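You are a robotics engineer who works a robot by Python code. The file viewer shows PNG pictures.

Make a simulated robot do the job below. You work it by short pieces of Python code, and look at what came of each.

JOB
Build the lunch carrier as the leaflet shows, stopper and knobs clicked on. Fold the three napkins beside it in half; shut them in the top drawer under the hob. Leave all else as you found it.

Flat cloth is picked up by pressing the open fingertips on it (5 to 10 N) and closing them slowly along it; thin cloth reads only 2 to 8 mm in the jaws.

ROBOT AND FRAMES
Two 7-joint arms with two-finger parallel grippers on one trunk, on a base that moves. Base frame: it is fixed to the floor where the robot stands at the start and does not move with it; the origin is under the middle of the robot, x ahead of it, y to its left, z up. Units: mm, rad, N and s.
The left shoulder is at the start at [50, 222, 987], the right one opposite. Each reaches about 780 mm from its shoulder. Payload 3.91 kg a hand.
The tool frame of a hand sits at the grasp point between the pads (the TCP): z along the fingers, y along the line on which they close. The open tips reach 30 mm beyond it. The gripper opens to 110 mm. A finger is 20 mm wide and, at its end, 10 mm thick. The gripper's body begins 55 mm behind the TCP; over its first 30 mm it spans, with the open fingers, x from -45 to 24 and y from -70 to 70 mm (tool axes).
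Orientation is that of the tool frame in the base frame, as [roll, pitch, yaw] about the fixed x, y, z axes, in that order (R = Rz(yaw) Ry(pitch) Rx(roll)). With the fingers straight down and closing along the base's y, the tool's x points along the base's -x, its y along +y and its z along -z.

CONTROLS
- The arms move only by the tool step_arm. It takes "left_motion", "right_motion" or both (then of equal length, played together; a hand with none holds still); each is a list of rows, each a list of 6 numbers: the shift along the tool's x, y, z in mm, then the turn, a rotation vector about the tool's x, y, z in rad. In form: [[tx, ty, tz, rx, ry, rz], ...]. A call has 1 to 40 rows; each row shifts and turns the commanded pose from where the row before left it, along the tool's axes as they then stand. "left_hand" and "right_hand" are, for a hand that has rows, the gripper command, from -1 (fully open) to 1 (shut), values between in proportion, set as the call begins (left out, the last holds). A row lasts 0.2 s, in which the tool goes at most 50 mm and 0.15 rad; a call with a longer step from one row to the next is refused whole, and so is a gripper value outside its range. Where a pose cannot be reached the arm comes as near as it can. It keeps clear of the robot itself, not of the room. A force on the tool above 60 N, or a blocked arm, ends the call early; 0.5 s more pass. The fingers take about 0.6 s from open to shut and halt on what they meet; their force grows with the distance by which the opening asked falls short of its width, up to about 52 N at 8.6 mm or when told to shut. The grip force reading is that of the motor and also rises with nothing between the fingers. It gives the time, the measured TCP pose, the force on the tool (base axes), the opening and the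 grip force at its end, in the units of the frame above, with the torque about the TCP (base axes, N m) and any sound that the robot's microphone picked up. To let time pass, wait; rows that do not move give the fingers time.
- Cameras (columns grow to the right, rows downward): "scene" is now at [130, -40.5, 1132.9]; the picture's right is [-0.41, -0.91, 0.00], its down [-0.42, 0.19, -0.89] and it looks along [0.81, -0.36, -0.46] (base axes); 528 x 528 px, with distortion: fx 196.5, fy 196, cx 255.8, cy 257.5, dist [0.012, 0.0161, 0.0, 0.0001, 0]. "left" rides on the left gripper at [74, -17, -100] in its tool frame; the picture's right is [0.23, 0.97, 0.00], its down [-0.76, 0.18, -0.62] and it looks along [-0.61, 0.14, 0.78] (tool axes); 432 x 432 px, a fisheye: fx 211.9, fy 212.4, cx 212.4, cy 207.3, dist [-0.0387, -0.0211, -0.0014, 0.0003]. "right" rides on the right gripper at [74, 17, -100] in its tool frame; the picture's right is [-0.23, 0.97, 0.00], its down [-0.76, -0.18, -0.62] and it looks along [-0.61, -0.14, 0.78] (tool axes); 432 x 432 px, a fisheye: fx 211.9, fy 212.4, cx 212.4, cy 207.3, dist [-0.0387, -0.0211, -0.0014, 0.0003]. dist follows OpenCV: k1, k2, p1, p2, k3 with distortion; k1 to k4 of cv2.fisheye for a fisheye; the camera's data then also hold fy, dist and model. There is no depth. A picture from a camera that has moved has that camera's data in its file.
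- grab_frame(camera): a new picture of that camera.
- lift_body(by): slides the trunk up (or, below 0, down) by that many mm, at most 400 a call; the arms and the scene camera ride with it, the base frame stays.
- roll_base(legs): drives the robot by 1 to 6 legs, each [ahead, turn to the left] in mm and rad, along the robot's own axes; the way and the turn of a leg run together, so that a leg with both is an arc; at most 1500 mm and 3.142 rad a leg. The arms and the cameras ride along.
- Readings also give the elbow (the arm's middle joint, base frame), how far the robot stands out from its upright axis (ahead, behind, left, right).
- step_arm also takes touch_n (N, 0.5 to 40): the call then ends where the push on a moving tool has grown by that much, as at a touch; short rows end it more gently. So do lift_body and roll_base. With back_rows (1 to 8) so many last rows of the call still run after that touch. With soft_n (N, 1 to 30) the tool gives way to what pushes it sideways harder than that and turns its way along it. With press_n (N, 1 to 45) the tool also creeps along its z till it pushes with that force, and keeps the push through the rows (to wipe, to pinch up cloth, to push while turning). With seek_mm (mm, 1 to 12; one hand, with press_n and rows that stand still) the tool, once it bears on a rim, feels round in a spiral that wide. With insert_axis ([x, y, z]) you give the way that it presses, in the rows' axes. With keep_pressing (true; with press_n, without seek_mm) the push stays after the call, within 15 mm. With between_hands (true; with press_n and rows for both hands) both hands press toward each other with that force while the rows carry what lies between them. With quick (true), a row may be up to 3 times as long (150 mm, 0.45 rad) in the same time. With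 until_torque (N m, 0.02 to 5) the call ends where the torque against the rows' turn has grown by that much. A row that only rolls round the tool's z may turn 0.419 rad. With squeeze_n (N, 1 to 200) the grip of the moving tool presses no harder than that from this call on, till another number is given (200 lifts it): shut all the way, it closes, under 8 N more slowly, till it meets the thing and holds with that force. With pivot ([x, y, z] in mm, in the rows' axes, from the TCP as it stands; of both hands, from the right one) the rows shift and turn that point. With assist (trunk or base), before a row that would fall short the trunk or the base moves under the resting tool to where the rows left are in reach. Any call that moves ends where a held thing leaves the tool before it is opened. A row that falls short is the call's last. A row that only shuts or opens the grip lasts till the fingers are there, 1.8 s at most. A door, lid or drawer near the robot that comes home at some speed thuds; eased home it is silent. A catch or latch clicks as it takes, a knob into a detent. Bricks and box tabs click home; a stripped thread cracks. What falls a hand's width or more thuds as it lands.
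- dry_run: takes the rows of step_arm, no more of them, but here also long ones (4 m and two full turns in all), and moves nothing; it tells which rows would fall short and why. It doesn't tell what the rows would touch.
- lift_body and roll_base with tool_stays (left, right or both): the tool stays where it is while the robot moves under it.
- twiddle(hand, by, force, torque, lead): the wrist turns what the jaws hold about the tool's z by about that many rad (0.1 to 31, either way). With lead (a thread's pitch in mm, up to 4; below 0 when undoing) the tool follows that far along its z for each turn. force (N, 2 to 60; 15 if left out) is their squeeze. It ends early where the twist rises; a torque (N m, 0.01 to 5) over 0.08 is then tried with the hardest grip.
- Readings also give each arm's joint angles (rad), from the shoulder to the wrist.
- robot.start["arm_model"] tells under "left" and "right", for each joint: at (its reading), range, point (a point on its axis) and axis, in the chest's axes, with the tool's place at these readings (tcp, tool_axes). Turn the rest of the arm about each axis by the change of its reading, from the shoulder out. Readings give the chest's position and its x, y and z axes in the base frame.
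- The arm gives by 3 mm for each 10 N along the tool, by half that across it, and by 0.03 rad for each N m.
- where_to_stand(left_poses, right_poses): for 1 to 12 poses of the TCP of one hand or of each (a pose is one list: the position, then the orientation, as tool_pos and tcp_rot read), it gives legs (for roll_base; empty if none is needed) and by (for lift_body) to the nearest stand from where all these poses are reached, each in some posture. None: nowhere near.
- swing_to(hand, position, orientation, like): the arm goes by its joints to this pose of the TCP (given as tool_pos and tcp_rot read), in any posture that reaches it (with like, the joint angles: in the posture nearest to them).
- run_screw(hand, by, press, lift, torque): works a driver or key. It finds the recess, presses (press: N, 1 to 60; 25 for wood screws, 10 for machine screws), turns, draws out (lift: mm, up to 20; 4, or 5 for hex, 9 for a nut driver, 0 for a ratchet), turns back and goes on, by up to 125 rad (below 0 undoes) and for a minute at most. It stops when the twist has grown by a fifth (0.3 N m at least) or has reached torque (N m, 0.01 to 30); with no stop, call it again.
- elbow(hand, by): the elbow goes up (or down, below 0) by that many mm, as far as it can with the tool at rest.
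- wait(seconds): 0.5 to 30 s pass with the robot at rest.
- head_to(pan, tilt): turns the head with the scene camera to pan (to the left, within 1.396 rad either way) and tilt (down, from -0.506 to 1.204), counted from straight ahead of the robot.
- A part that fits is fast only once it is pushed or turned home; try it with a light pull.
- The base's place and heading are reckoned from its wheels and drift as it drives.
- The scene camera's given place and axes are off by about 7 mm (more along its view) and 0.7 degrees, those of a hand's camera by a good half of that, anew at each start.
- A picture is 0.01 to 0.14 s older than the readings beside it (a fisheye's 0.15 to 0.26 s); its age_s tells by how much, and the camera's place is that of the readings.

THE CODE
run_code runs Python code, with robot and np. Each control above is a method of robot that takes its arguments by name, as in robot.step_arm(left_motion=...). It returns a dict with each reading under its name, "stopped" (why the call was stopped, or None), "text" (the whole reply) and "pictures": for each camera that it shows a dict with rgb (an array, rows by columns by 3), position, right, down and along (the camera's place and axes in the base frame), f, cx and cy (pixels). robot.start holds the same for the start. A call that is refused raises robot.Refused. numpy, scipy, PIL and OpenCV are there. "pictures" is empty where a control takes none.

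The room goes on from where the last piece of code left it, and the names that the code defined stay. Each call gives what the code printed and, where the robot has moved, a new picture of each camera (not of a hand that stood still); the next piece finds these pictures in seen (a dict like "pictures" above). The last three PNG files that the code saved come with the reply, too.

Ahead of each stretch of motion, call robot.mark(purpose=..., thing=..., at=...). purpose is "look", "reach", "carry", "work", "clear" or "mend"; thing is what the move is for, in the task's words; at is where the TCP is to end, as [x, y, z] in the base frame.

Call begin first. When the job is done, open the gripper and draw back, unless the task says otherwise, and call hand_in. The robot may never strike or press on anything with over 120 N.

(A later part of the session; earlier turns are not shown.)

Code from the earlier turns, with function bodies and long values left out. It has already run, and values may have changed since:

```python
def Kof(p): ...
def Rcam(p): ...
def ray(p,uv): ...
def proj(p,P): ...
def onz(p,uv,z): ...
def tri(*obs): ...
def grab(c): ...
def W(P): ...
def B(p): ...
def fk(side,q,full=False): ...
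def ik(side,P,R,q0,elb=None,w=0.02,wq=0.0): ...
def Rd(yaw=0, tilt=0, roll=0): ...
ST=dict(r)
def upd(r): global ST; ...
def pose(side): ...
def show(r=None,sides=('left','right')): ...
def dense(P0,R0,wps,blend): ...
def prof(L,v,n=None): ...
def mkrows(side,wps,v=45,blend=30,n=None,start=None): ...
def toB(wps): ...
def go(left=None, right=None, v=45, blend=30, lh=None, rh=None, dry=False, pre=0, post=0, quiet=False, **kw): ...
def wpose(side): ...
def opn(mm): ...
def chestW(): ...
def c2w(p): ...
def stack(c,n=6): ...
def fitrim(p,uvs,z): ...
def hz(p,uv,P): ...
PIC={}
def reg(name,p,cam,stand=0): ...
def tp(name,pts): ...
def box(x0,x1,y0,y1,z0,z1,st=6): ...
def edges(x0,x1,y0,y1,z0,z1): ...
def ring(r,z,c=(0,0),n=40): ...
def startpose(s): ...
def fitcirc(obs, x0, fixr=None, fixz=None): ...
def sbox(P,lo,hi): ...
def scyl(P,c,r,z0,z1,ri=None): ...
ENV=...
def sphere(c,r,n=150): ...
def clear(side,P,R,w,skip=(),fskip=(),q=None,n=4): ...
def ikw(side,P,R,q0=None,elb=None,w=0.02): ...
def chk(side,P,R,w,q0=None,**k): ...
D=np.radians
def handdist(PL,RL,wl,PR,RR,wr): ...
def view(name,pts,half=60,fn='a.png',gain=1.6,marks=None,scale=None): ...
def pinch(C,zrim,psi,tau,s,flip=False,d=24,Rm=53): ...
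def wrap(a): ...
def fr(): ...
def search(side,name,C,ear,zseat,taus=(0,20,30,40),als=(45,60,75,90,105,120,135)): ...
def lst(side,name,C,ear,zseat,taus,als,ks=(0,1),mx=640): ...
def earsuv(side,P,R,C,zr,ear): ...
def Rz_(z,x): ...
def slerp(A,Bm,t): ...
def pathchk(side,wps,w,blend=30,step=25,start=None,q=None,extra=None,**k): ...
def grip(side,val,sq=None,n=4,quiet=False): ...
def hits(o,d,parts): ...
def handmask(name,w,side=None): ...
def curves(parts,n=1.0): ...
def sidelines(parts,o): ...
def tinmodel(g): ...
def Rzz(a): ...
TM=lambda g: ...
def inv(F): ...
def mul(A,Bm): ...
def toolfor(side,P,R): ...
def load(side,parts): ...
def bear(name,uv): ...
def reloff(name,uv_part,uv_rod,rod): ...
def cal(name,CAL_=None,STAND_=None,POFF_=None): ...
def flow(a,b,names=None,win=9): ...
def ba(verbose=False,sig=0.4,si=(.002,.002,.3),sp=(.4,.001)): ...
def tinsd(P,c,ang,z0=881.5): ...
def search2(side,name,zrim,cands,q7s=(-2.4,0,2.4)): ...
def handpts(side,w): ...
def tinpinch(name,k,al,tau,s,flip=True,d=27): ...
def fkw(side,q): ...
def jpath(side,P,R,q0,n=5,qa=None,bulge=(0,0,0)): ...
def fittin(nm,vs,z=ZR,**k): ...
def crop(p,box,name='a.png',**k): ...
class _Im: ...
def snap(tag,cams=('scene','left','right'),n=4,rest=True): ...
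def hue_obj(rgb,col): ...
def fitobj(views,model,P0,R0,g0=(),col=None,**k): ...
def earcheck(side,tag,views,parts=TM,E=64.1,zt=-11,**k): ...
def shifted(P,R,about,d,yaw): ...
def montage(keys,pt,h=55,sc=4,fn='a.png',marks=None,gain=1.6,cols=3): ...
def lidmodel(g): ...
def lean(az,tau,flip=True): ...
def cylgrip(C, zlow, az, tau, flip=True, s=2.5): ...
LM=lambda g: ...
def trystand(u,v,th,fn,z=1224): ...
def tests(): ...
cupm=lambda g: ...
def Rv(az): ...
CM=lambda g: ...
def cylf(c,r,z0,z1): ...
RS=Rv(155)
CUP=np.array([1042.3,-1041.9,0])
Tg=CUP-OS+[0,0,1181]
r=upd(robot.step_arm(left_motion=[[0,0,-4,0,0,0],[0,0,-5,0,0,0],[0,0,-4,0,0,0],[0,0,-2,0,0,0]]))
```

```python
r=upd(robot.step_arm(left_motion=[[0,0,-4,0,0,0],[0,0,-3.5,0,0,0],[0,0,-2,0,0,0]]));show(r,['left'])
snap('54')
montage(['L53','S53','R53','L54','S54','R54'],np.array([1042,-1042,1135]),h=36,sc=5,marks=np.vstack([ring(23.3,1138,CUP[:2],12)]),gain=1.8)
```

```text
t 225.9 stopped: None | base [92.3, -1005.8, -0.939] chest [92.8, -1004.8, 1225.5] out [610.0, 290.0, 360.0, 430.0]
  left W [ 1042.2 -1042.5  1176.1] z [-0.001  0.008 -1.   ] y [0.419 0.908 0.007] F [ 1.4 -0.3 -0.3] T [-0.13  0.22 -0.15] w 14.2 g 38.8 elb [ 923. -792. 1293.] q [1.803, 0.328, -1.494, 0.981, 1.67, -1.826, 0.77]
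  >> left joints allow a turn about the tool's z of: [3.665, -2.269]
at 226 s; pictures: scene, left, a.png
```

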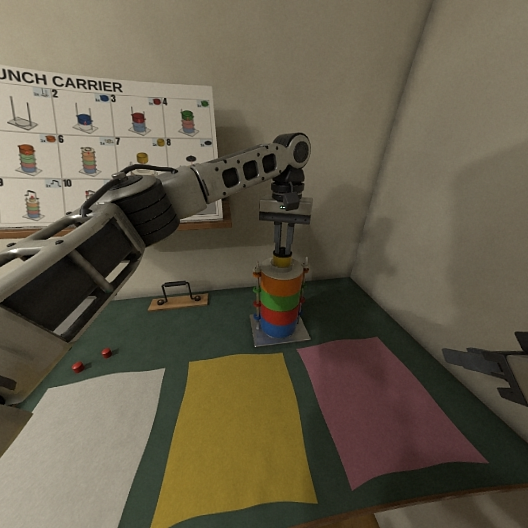

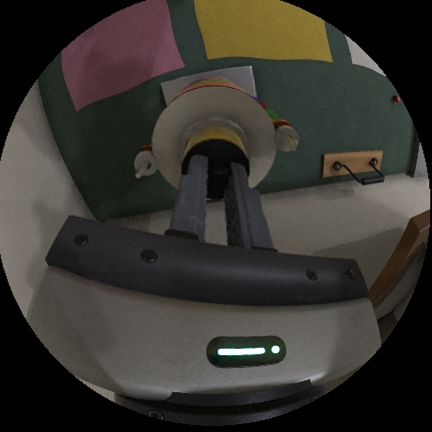

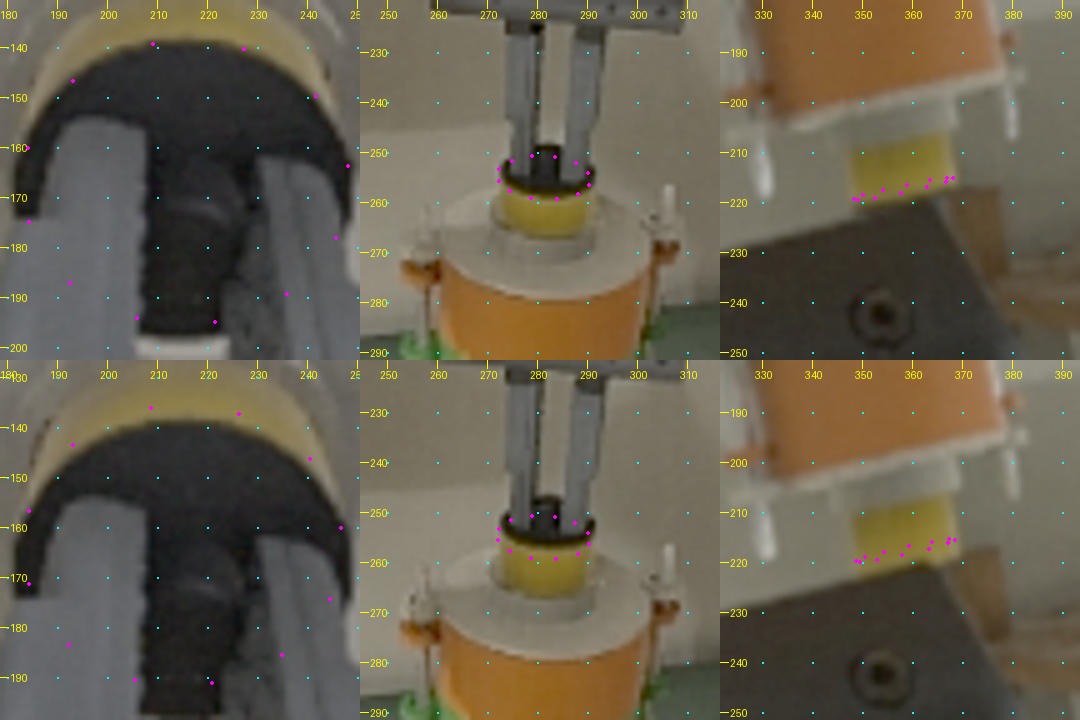

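```python
go(left=[((1041.7,-1042.4,1171.6),RS)],v=3,blend=0,quiet=True)
robot.mark(purpose='clear',thing='black stopper',at=list(B([1036,-1040,1202])))
go(left=[((1041.7,-1042.4,1194),None),((1036,-1040,1202),None)],v=25,blend=6,lh=opn(50),pre=2)
snap('55')
montage(['L55','S55','R55'],np.array([1042,-1042,1135]),h=45,sc=4,gain=1.8)
HM=np.array([[1210.6,-653.5,894],[1211,-780.6,894],[1210,-673,900],[1210,-760,900],[1209,-673,955],[1209,-760,955],[1209,-682,966.5],[1209,-751,966.5]])
montage(['L55','S55','R55','L47','S48','L46'],np.array([1210,-717,925]),h=40,sc=5,gain=1.8,marks=HM,fn='b.png')
```

```text
t 228.7 stopped: None | base [92.3, -1005.8, -0.939] chest [92.9, -1004.8, 1225.5] out [600.0, 290.0, 370.0, 430.0]
  left W [ 1036.5 -1039.7  1201. ] z [ 0.    -0.004 -1.   ] y [ 0.419  0.908 -0.004] F [2.  1.1 1.6] T [-0.27  0.19 -0.26] w 50.2 g 0.1 elb [ 921. -789. 1304.] q [1.84, 0.33, -1.464, 0.983, 1.681, -1.868, 0.778]
  >> left joints allow a turn about the tool's z of: [3.665, -2.269]
at 229 s; pictures: scene, left, a.png, b.png
```

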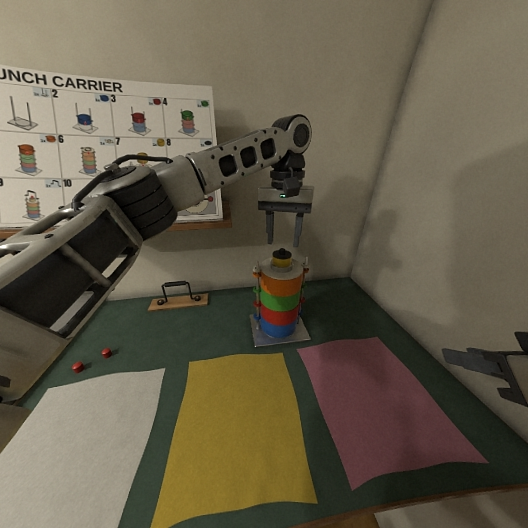

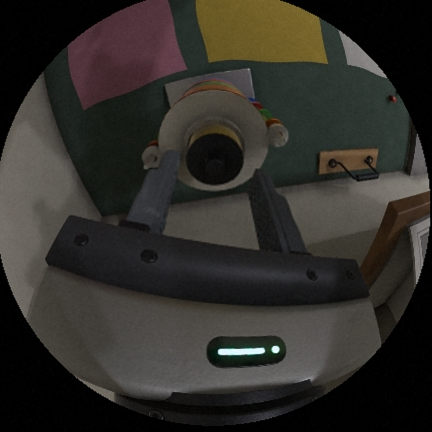

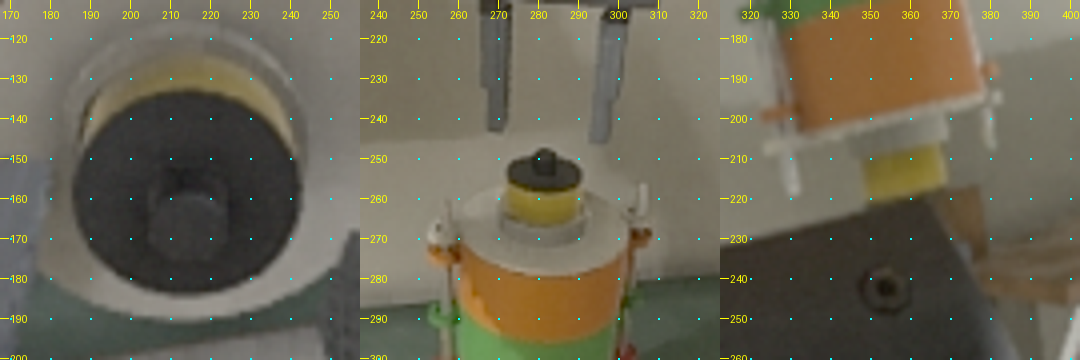

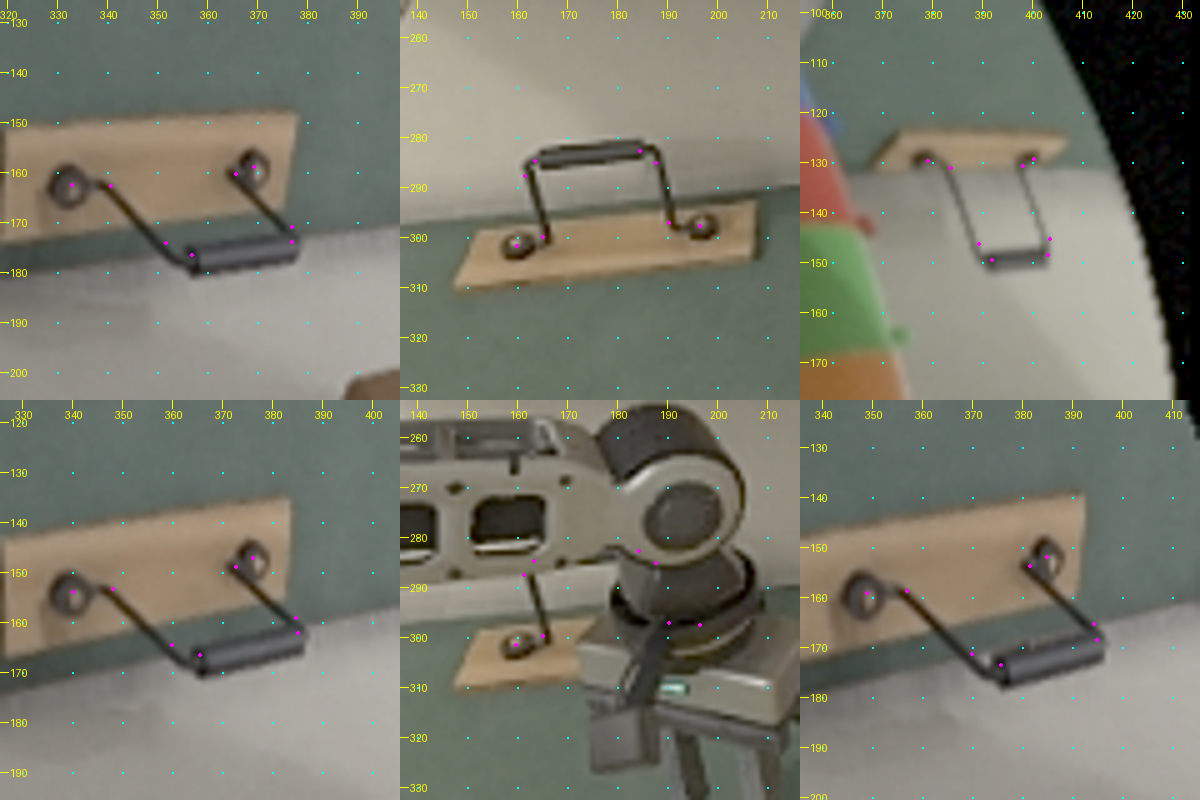

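```python
ENV['cup']=cylf((1042,-1042.2),24.5,1106,1153)
ENV.pop('stopper',None)
RH=Rd(0,D(45));print(RH.round(2))
PH_=np.array([1211,-717,942.])-12*RH[:,2]
wp=[((960,-1005,1195),None),((950,-860,1080),slerp(RS,RH,.6) if False else Rd(-.15,D(25))),((1060,-735,985),RH),(PH_+[-50,0,12],RH)]
q=pathchk('left',wp,108,blend=40,step=10)
q2=pathchk('left',[(PH_,RH)],108,step=10,start=wp[-1],q=q,skip=('handle',))
PT_=PH_+[1041.3-1211,-1043.4+717,215.5]
wp2=[(PH_+[0,0,28],None),((1090,-760,990),None),((940,-900,1100),None),((960,-1030,1225),None),(PT_+[-15,0,62],None),(PT_+[0,0,30],None),(PT_,None)]
q3=pathchk('left',wp2,91,step=10,start=(PH_,RH),q=q2,skip=('handle',))
go(left=wp,dry=True,blend=40)
```

```text
[[-0.71  0.    0.71]
 [ 0.    1.    0.  ]
 [-0.71  0.   -0.71]]
left len 561 ikerr 0 qend [ 1.39  1.37 -1.8   1.79  0.58 -0.89  1.44] limit margin [1.13 0.73 0.77 0.16 1.11 0.14 1.45] elb [ 854. -507. 1207.] 
    [((22.7, 1.0), ('fing', 'handle')), ((32.6, 0.18), ('fing', 'leaflet')), ((34.2, 0.02), ('fing', 'cup')), ((34.2, 0.3), ('body', 'leaflet')), ((39.4, 0.18), ('body', 'shelf'))]
left len 53 ikerr 0 qend [ 1.38  1.25 -1.8   1.54  0.67 -0.78  1.35] limit margin [1.58 1.2  0.76 0.72 2.19 1.12 1.56] elb [ 877. -534. 1200.] 
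    [((27.2, 0.98), ('fing', 'back')), ((40.2, 0.98), ('fing', 'table')), ((46.5, 0.75), ('fore', 'leaflet')), ((54.3, 0.98), ('fore', 'shelf')), ((67.0, 0.0), ('wrist', 'shelf'))]
left len 692 ikerr 0 qend [ 1.74  0.45 -1.54  1.68  0.95 -1.77  1.65] limit margin [1.12 0.82 0.76 0.1  1.76 0.02 1.06] elb [ 934. -758. 1273.] 
    [((10.6, 1.0), ('fing', 'rodR')), ((10.8, 1.0), ('fing', 'rodL')), ((19.8, 0.98), ('fing', 'cup')), ((26.0, 1.0), ('fing', 'lid')), ((27.2, 0.0), ('fing', 'back'))]
dry 14 every row is in reach
at 229 s; pictures: scene
```

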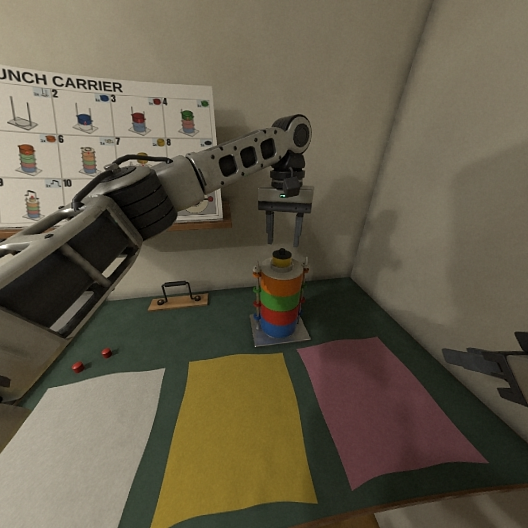

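```python
wp=[((960,-1005,1195),None),((950,-870,1080),Rd(-.35,D(15))),((1065,-740,985),Rd(-.1,D(38))),(PH_+[-50,0,12],RH)]
q=pathchk('left',wp,108,blend=40,step=10)
robot.mark(purpose='reach',thing='handle',at=list(B(PH_)))
go(left=wp,v=45,blend=40,lh=-1)
snap('56')
view('L56',HM,25,'b.png',gain=1.8,marks=HM)
```

```text
left len 556 ikerr 0 qend [ 1.33  1.37 -1.73  1.79  0.58 -0.9   1.43] limit margin [1.13 0.73 0.83 0.27 1.11 0.14 1.57] elb [ 853. -506. 1204.] 
    [((22.7, 1.0), ('fing', 'handle')), ((31.3, 0.27), ('body', 'leaflet')), ((33.1, 0.18), ('fing', 'leaflet')), ((34.2, 0.02), ('fing', 'cup')), ((38.0, 0.22), ('body', 'shelf'))]
t 232.5 stopped: None | base [92.3, -1005.8, -0.939] chest [92.8, -1004.8, 1225.9] out [550.0, 290.0, 570.0, 430.0]
  left W [1153.  -716.9  962.2] z [ 0.703 -0.002 -0.712] y [ 0.002  1.    -0.   ] F [-0.1  1.6  0.2] T [-0.16 -0.04 -0.05] w 109.6 g 0.1 elb [ 854. -508. 1208.] q [1.396, 1.367, -1.803, 1.787, 0.595, -0.887, 1.431]
  >> left joints allow a turn about the tool's z of: [4.538, -1.571]
at 233 s; pictures: scene, left, b.png
```

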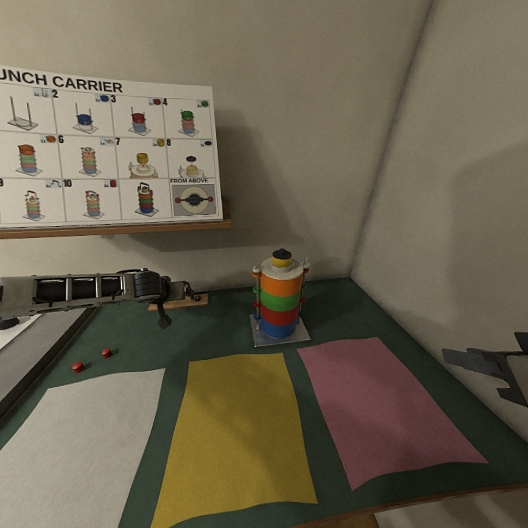

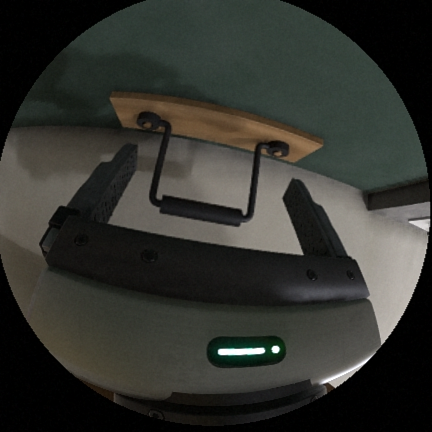

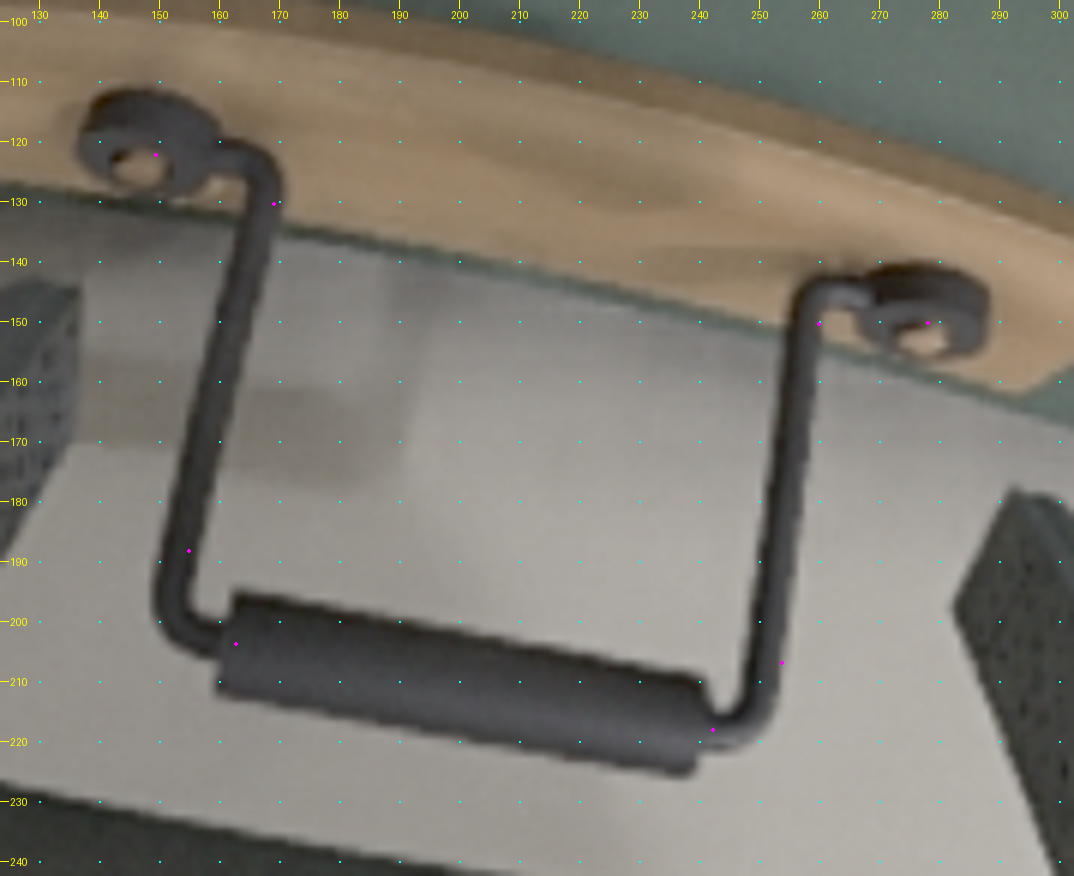

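```python
crop(PIC['L56'],(130,100,180,140),'a.png',gain=2.2)
crop(PIC['L56'],(248,130,298,170),'b.png',gain=2.2)
```

```text
at 233 s; pictures: a.png, b.png
```

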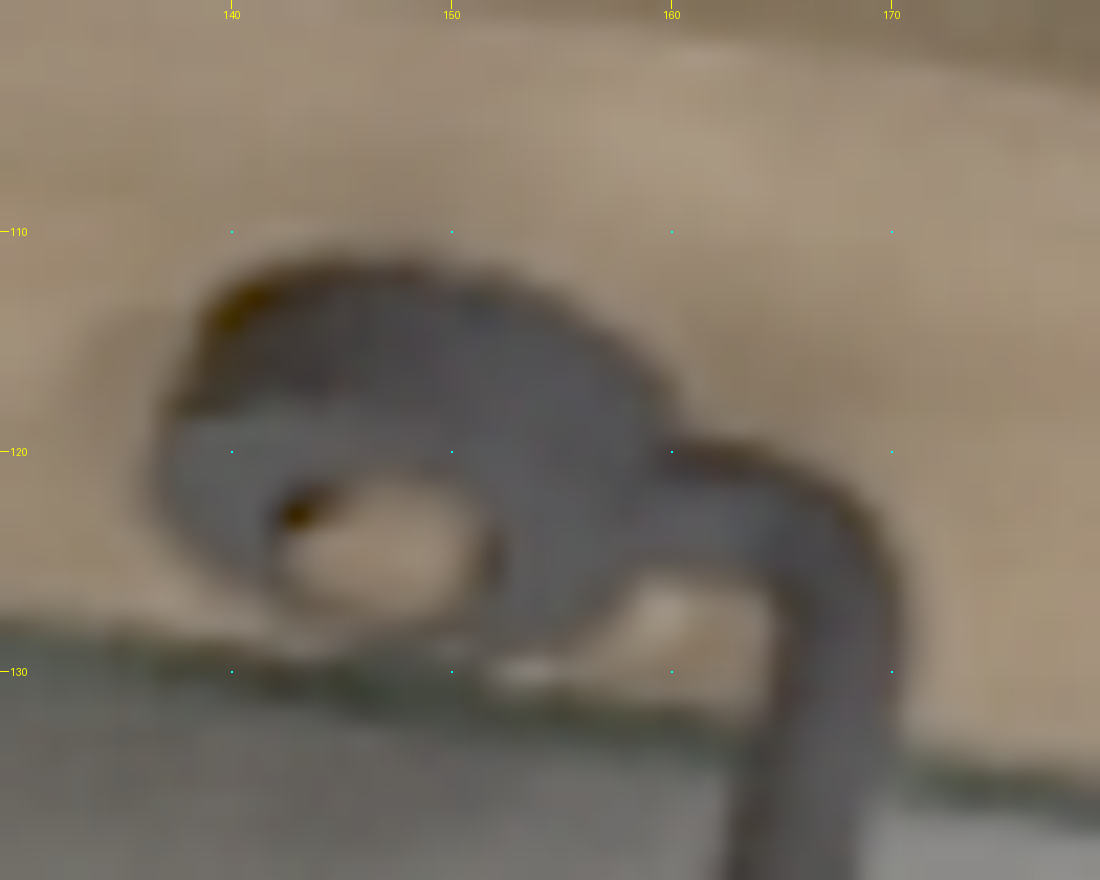

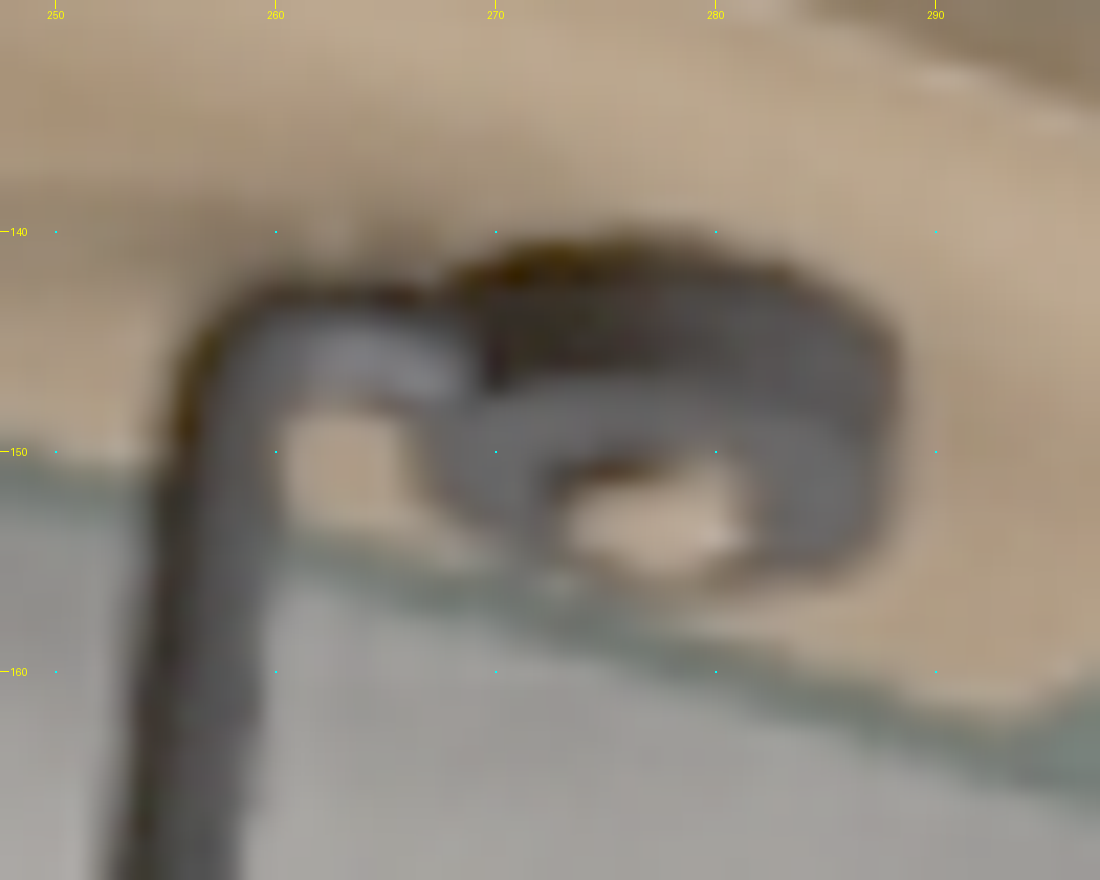

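```python
HMod=lambda g:[(0,s*g[0],g[1],0,0,g[2]) for s in(-1,1)]+[(0,s*g[3],g[4],0,12,68) for s in(-1,1)]
Ph_,Rh_,gh=fitobj([('L56',110,None),('L55',50,None),('S55',None,None),('L46',46,None),('R55',28,None)],HMod,np.array([1211,-718,888.]),np.eye(3),(64,10.8,7,44,2.4),sg=(1,1,1,1,.5),sr=(.02,.03,.03),rngs=(3,2,1.5,1.2),draw='a.png')
print(Ph_,Rh_.round(3))
```

```text
n [213, 233, 240, 233, 89] med 0.17 dP [ 0.85 -0.3   0.14] drot deg [0.05 0.1  0.1 ] g [64.31 11.25  7.49 43.38  2.89]
[1211.851 -718.302  888.141] [[ 1.    -0.002  0.002]
 [ 0.002  1.    -0.001]
 [-0.002  0.001  1.   ]]
at 233 s; pictures: none, as the robot has not moved
```

View a.png

```text
The path a.png is not an absolute path, it should start with `/`. Maybe you meant /a.png?
```

```python
PH_=np.array([1211.8,-718.3,942.])-12*RH[:,2]
go(left=[(PH_+[-20,0,6],RH),(PH_,RH)],v=25,blend=10,lh=opn(104))
snap('57')
view('L57',HM,40,'b.png',gain=1.8)
```

```text
t 234.2 stopped: None | base [92.3, -1005.8, -0.939] chest [92.7, -1004.8, 1225.9] out [590.0, 290.0, 570.0, 430.0]
  left W [1203.6 -718.7  951.3] z [ 0.708 -0.001 -0.706] y [ 0.001  1.    -0.001] F [-0.   0.1  0.5] T [-0.13  0.19 -0.07] w 103.5 g 0.0 elb [ 877. -534. 1199.] q [1.374, 1.243, -1.785, 1.534, 0.67, -0.775, 1.344]
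  >> left joints allow a turn about the tool's z of: [4.538, -1.745]
at 235 s; pictures: scene, left, b.png
```

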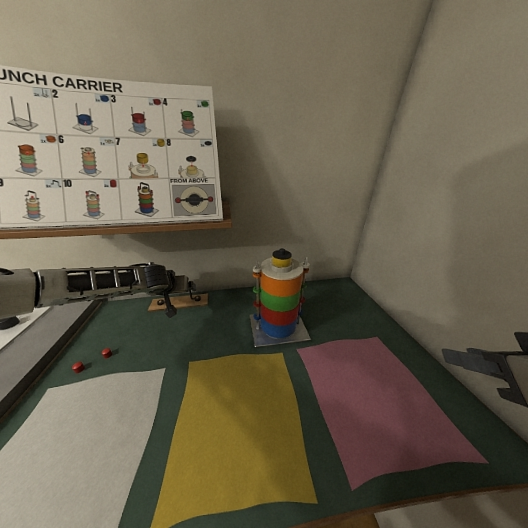

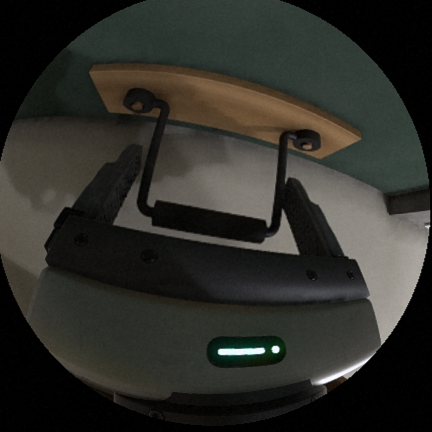

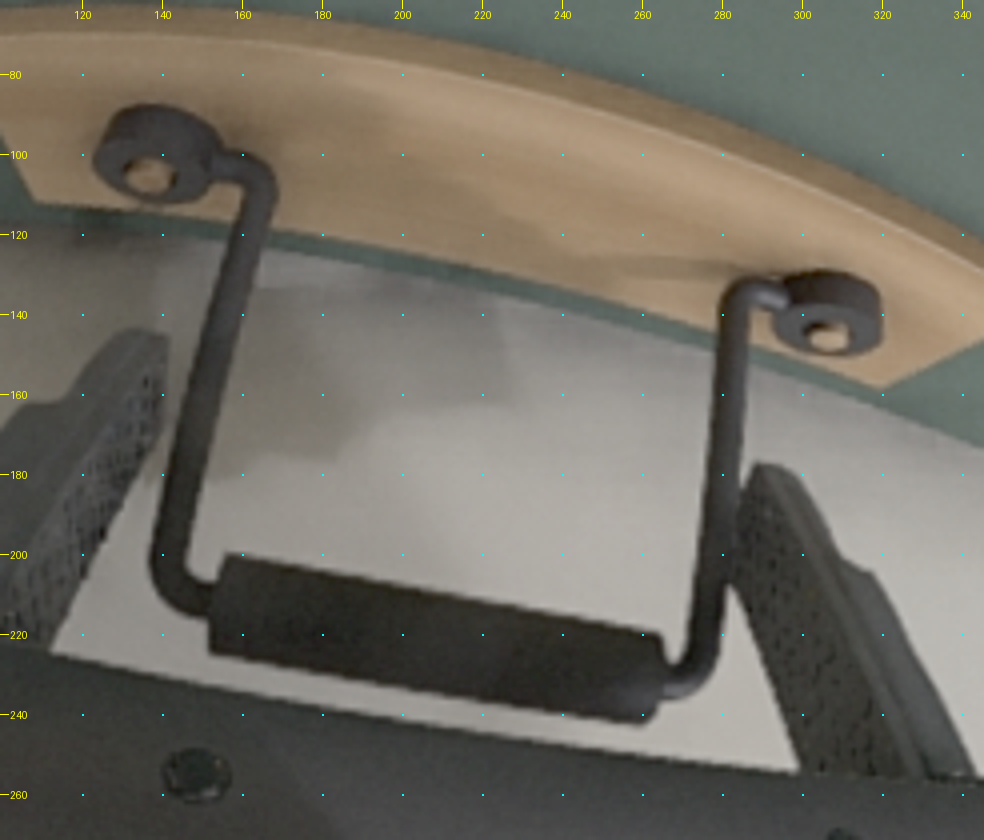

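```python
Ph_,Rh_,gh=fitobj([('L56',110,None),('L57',104,None),('L55',50,None),('S55',None,None),('L46',46,None),('R55',28,None)],HMod,Ph_,Rh_,gh,sg=(1,1,1,1,.5),sr=(.02,.03,.03),rngs=(2,1.5,1.2))
print(Ph_)
r=grip('left',1,sq=25,n=1)
if 85<ST['left_gripper_width']<95:
    robot.mark(purpose='carry',thing='handle',at=list(B(PT_)))
    P,R=wpose('left')
    go(left=[(P+[0,0,22],None)],v=10,touch_n=8)
    snap('58')
    view('L58',HM,50,'b.png',gain=1.8)
```

```text
n [213, 175, 236, 244, 234, 88] med 0.19 dP [-0.3   0.07 -0.28] drot deg [0.05 0.3  0.19] g [64.32 11.26  7.84 43.35  2.97]
[1211.551 -718.23   887.857]
t 235.4 stopped: None | base [92.3, -1005.8, -0.939] chest [92.8, -1004.8, 1225.9] out [590.0, 290.0, 560.0, 430.0]
  left W [1203.1 -718.5  951.2] z [ 0.708 -0.001 -0.706] y [ 0.001  1.    -0.001] F [0.  0.2 0.6] T [-0.03  0.18 -0.05] w 91.3 g 15.1 elb [ 877. -534. 1199.] q [1.374, 1.244, -1.785, 1.538, 0.668, -0.777, 1.346]
  >> left joints allow a turn about the tool's z of: [4.538, -1.745]
t 236.9 stopped: None | base [92.3, -1005.8, -0.939] chest [92.9, -1004.9, 1225.9] out [590.0, 290.0, 560.0, 430.0]
  left W [1203.  -718.1  972.7] z [ 0.708 -0.001 -0.706] y [ 0.001  1.    -0.001] F [ 0.4  1.4 -1.3] T [ 0.01  0.07 -0.28] w 91.1 g 25.0 elb [ 873. -529. 1205.] q [1.41, 1.271, -1.763, 1.571, 0.714, -0.819, 1.288]
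  >> left joints allow a turn about the tool's z of: [4.538, -1.745]
at 237 s; pictures: scene, left, b.png
```

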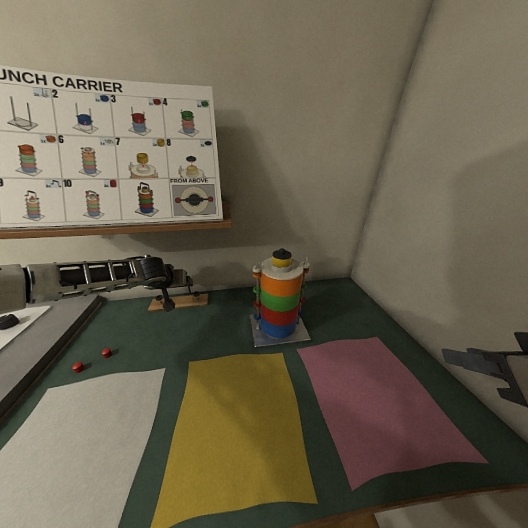

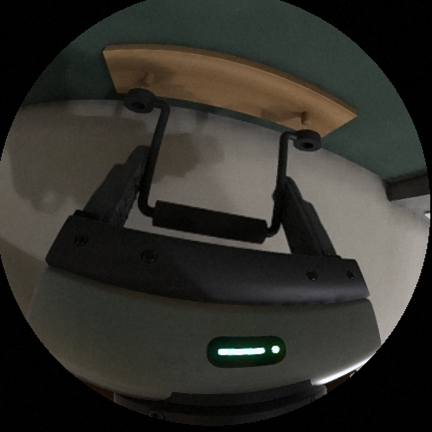

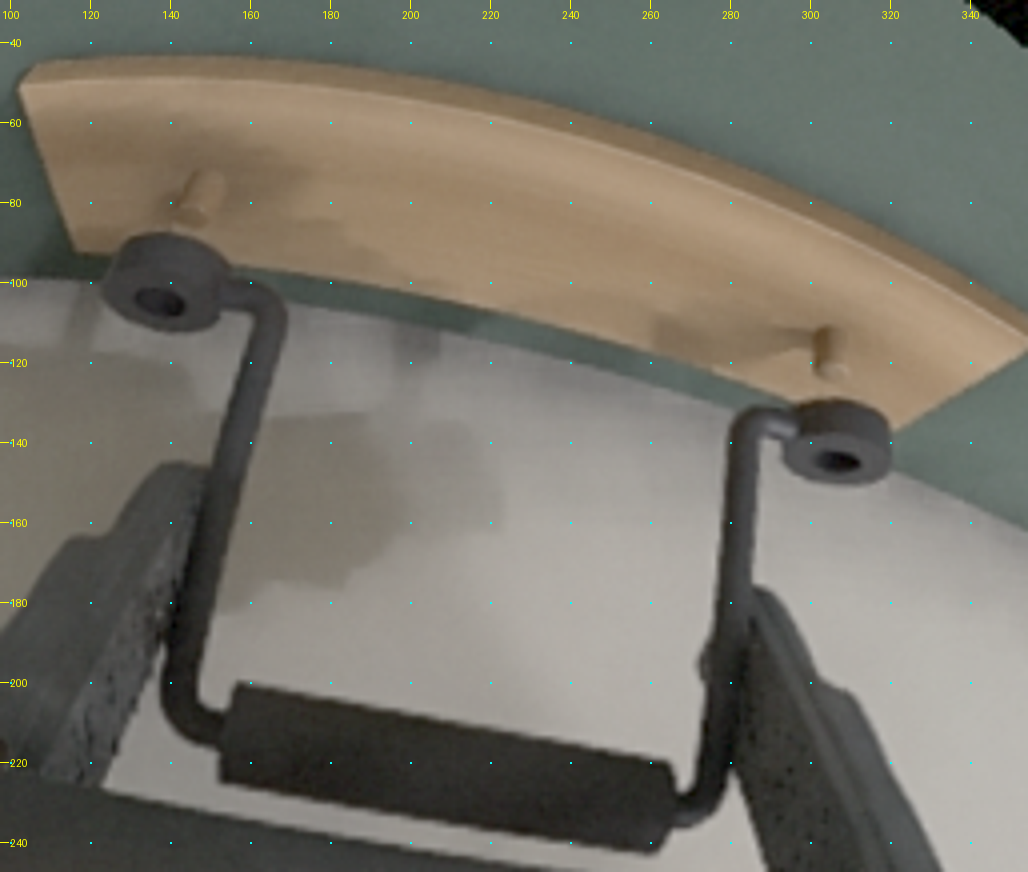

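```python
P57,R57=PIC['L57']['tool'];P58,R58=PIC['L58']['tool']
h0=(R57.T@(Ph_-P57),R57.T@Rh_)
hp,hr,_=fitobj([('L58',91,(P58,R58))],lambda g:HMod(gh),h0[0],h0[1],sp=(.7,1,.7),sr=(.01,.01,.01),rngs=(2,1.5,1.2))
print(h0[0].round(2),hp.round(2), (R58@hr).round(3))
for i,T in enumerate([(1041.7,-979.5,1128),(1040.8,-1107.3,1128)]):
    montage(['L46','L51','L50','S58','R58','L54'],np.array(T,float),h=12,sc=14,gain=1.5,marks=np.array([T,np.array(T)-[0,0,21.5]]),fn='ab'[i]+'.png')
```

```text
n [150] med 0.17 dP [ 0.25  0.45 -0.1 ] drot deg [-0.13 -0.24 -0.18] g []
[38.93  0.49 50.67] [39.18  0.94 50.57] [[ 1.    -0.002  0.003]
 [ 0.002  1.     0.001]
 [-0.003 -0.001  1.   ]]
at 237 s; pictures: a.png, b.png
```

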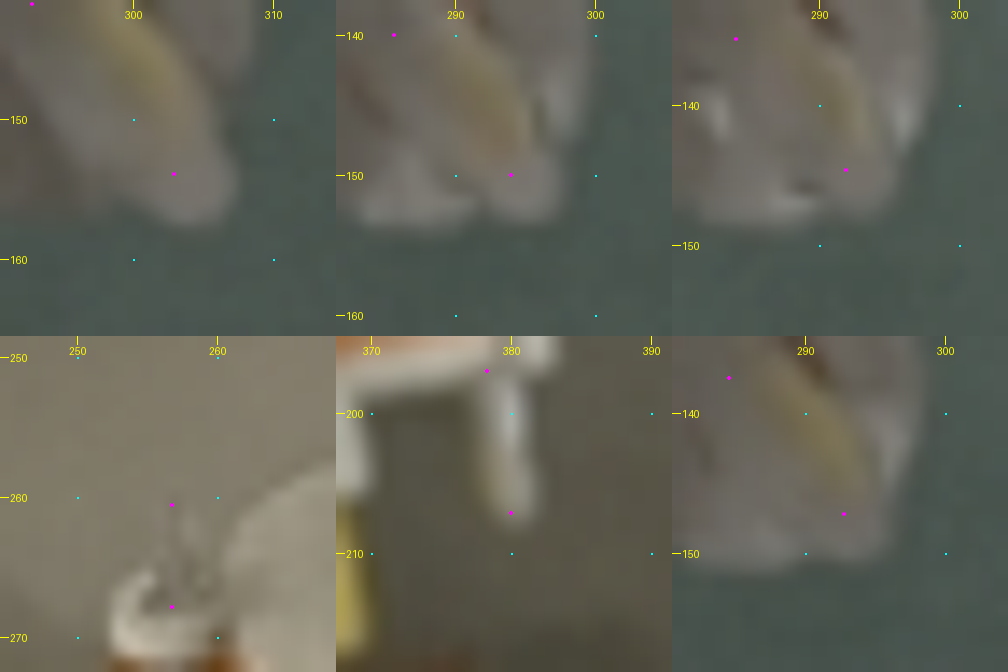

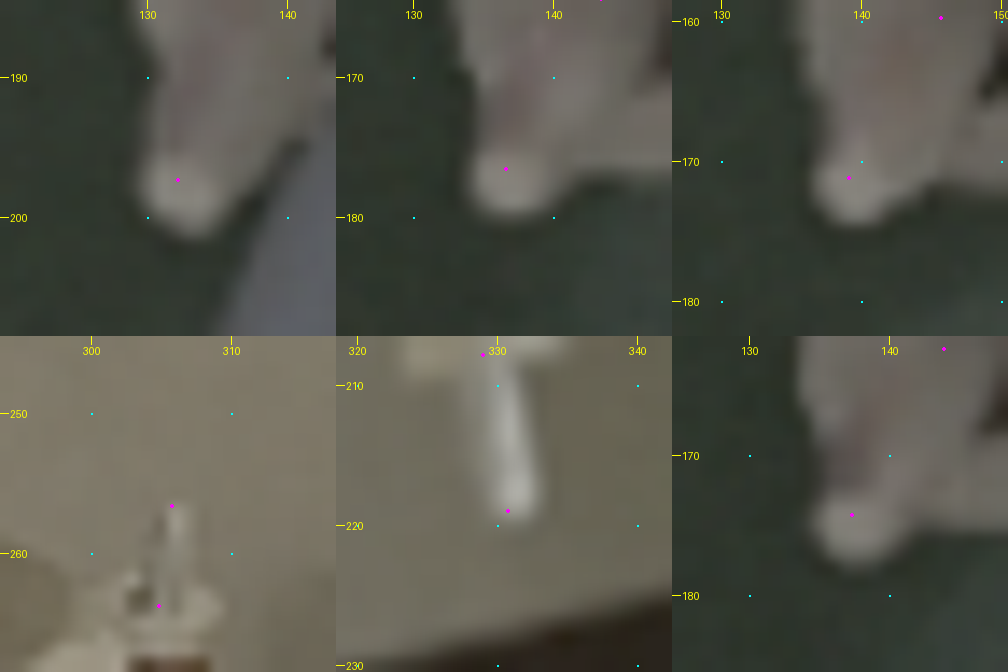

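```python
TL,e=tri(*[(cal(k),uv) for k,uv in dict(L46=(304.0,154.3),L51=(294.7,150.6),L50=(292.6,145.2),L54=(293.2,147.8),R58=(380,207.4)).items()]);print(TL,e)
TR,e=tri(*[(cal(k),uv) for k,uv in dict(L46=(132.6,198.0),L51=(137.2,177.2),L50=(139.4,172.0),L54=(137.7,175.0),R58=(331.2,219.2),S58=(305.9,256.7)).items()]);print(TR,e)
mid=(TL+TR)/2;yw=np.arctan2(-(TL-TR)[0],(TL-TR)[1]);print(mid,np.degrees(yw),np.linalg.norm(TL-TR))
def htool(z):
    Rw=Rzz(yw);R=Rw@hr.T;return np.r_[mid[:2],z]-R@hp,R
Pt1,Rt1=htool(1133)
hload=np.vstack([ring(11,z,(0,s*64),16) for s in(-1,1) for z in (0,7)])@hr.T+hp
wp2=[((1150,-730,990),None),((1010,-800,1040),Rd(-.25,D(45))),((930,-950,1170),Rd(-.35,D(45))),((955,-1036,1215),Rd(-.1,D(45))),(Pt1+[-14,0,14],Rt1),(Pt1,Rt1)]
q3=pathchk('left',wp2,91,step=10,skip=('handle',),extra=hload)
go(left=wp2,dry=True)
```

```text
[1042.018 -979.153 1128.534] [0.4, 0.1, 0.0, 0.2, 0.1]
[ 1041.09  -1106.986  1128.391] [0.2, 0.3, 0.3, 0.2, 0.3, 0.4]
[ 1041.554 -1043.07   1128.462] -0.41627249933547 127.8362585995246
left len 624 ikerr 0 qend [ 1.82  0.44 -1.55  1.65  1.01 -1.77  1.61] limit margin [1.11 0.84 0.8  0.05 1.75 0.13 1.28] elb [ 930. -758. 1294.] 
    [((7.5, 1.0), ('load', 'rodL')), ((7.6, 0.99), ('load', 'rodR')), ((24.7, 1.0), ('fing', 'cup')), ((26.6, 0.0), ('fing', 'back')), ((27.0, 1.0), ('load', 'lid'))]
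dry 16 every row is in reach
at 237 s; pictures: scene
```

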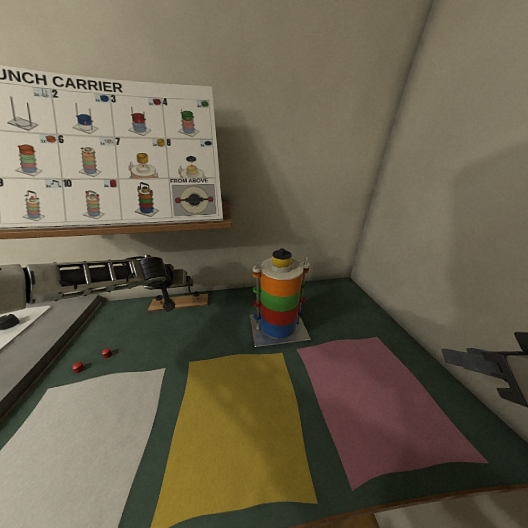

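```python
wp2=[((1150,-730,990),None),((1010,-810,1030),Rd(-.3,D(34))),((935,-960,1165),Rd(-.4,D(34))),((960,-1036,1215),Rd(-.1,D(42))),(Pt1+[-14,0,14],Rt1),(Pt1,Rt1)]
q3=pathchk('left',wp2,91,step=10,skip=('handle','rodL','rodR','cup','back'),extra=hload)
go(left=wp2,v=42)
snap('59')
P,R=wpose('left');print(P+R@hp,(R@hr).round(3))
mk=np.vstack([TL,TR,P+R@(hp+hr@[0,64,0]),P+R@(hp+hr@[0,-64,0])])
view('L59',mk,30,'a.png',gain=1.8,marks=mk)
montage(['S59','R59'],np.r_[mid[:2],1140],h=36,sc=8,gain=1.8,marks=mk,fn='b.png',cols=2)
```

```text
left len 631 ikerr 0 qend [ 1.87  0.44 -1.61  1.65  1.06 -1.73  1.64] limit margin [1.06 0.84 0.8  0.17 1.59 0.19 1.3 ] elb [ 927. -756. 1306.] 
    [((27.0, 1.0), ('load', 'lid')), ((27.8, 0.0), ('load', 'table')), ((30.7, 1.0), ('load', 'orange')), ((36.4, 0.22), ('wrist', 'leaflet')), ((38.7, 0.13), ('wrist', 'shelf'))]
t 241.3 stopped: None | base [92.3, -1005.8, -0.939] chest [92.9, -1004.7, 1225.1] out [600.0, 290.0, 390.0, 430.0]
  left W [ 1033.6 -1044.7  1194.8] z [ 0.711 -0.006 -0.703] y [0.009 1.    0.001] F [ 0.9 -1.5 -0.2] T [0.12 0.27 0.25] w 91.1 g 24.8 elb [ 925. -757. 1310.] q [1.885, 0.436, -1.639, 1.644, 1.072, -1.712, 1.646]
  >> left joints allow a turn about the tool's z of: [4.712, -1.571]
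[ 1041.638 -1043.979  1131.185] [[ 1.     0.007 -0.001]
 [-0.007  1.    -0.003]
 [ 0.001  0.003  1.   ]]
at 242 s; pictures: scene, left, a.png, b.png
```

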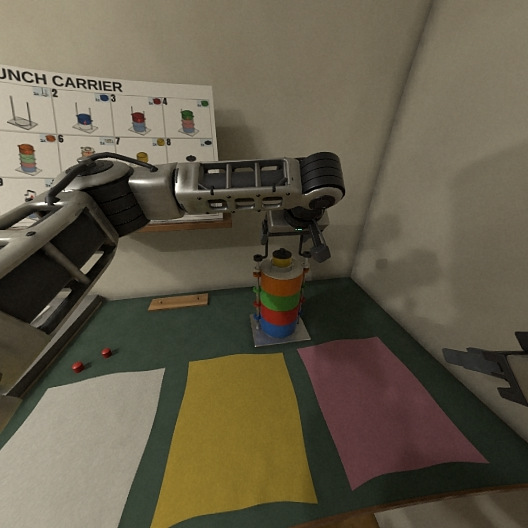

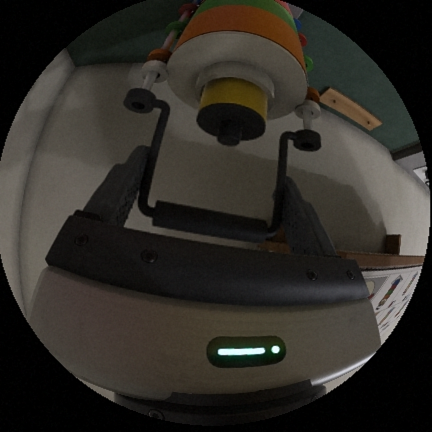

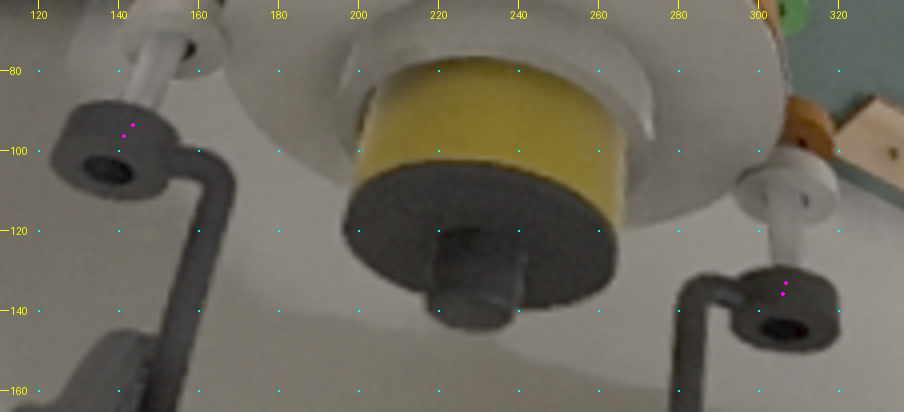

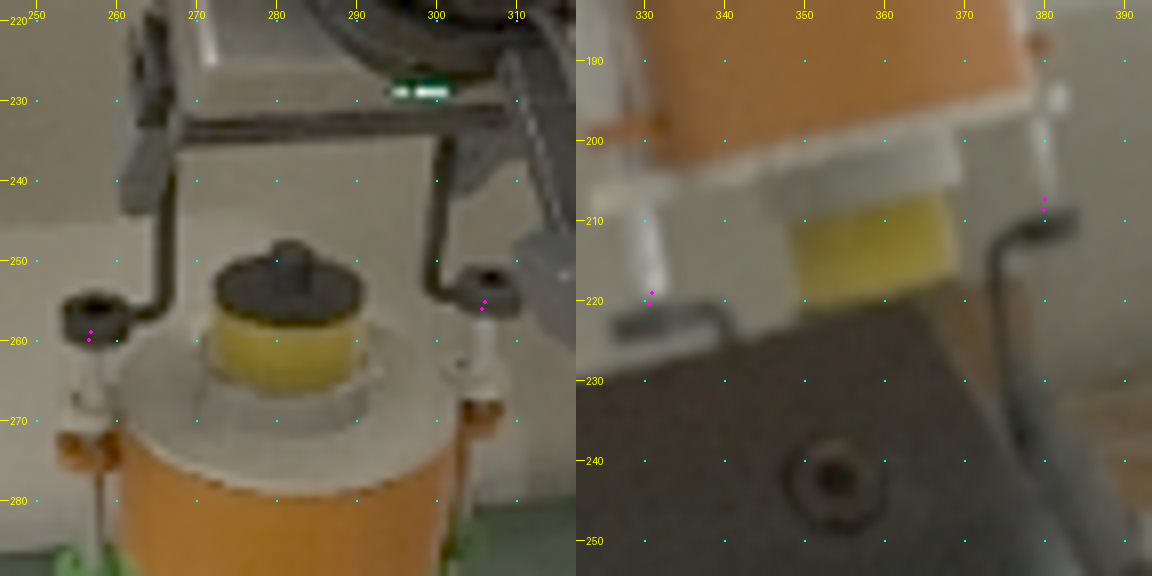

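```python
go(left=[htool(1129),htool(1102)],v=5,blend=1,touch_n=7)
snap('60')
P,R=wpose('left');print(P+R@hp)
view('L60',mk,40,'a.png',gain=1.8)
montage(['S60','R60'],np.r_[mid[:2],1130],h=36,sc=8,gain=1.8,fn='b.png',cols=2)
```

```text
t 244.1 stopped: stopped in row 8 (left hand): the force on the tool changed by as much as was asked; the commanded pose now lies on the row's line, as far along as the tool got | base [92.3, -1005.8, -0.939] chest [92.7, -1004.8, 1225.0] out [600.0, 290.0, 390.0, 430.0]
  left W [ 1032.1 -1043.3  1170.2] z [ 0.713 -0.008 -0.701] y [ 0.01   1.    -0.001] F [0.3 1.6 1.3] T [-0.1   0.06 -0.08] w 91.1 g 24.8 elb [ 929. -755. 1297.] q [1.84, 0.45, -1.656, 1.684, 1.026, -1.695, 1.688]
  >> left joints allow a turn about the tool's z of: [4.712, -1.571]
  >> stopped in row 8 (left hand): the force on the tool changed by as much as was asked; the commanded pose now lies on the row's line, as far along as the tool got
[ 1040.842 -1042.457  1106.807]
at 245 s; pictures: scene, left, a.png, b.png
```

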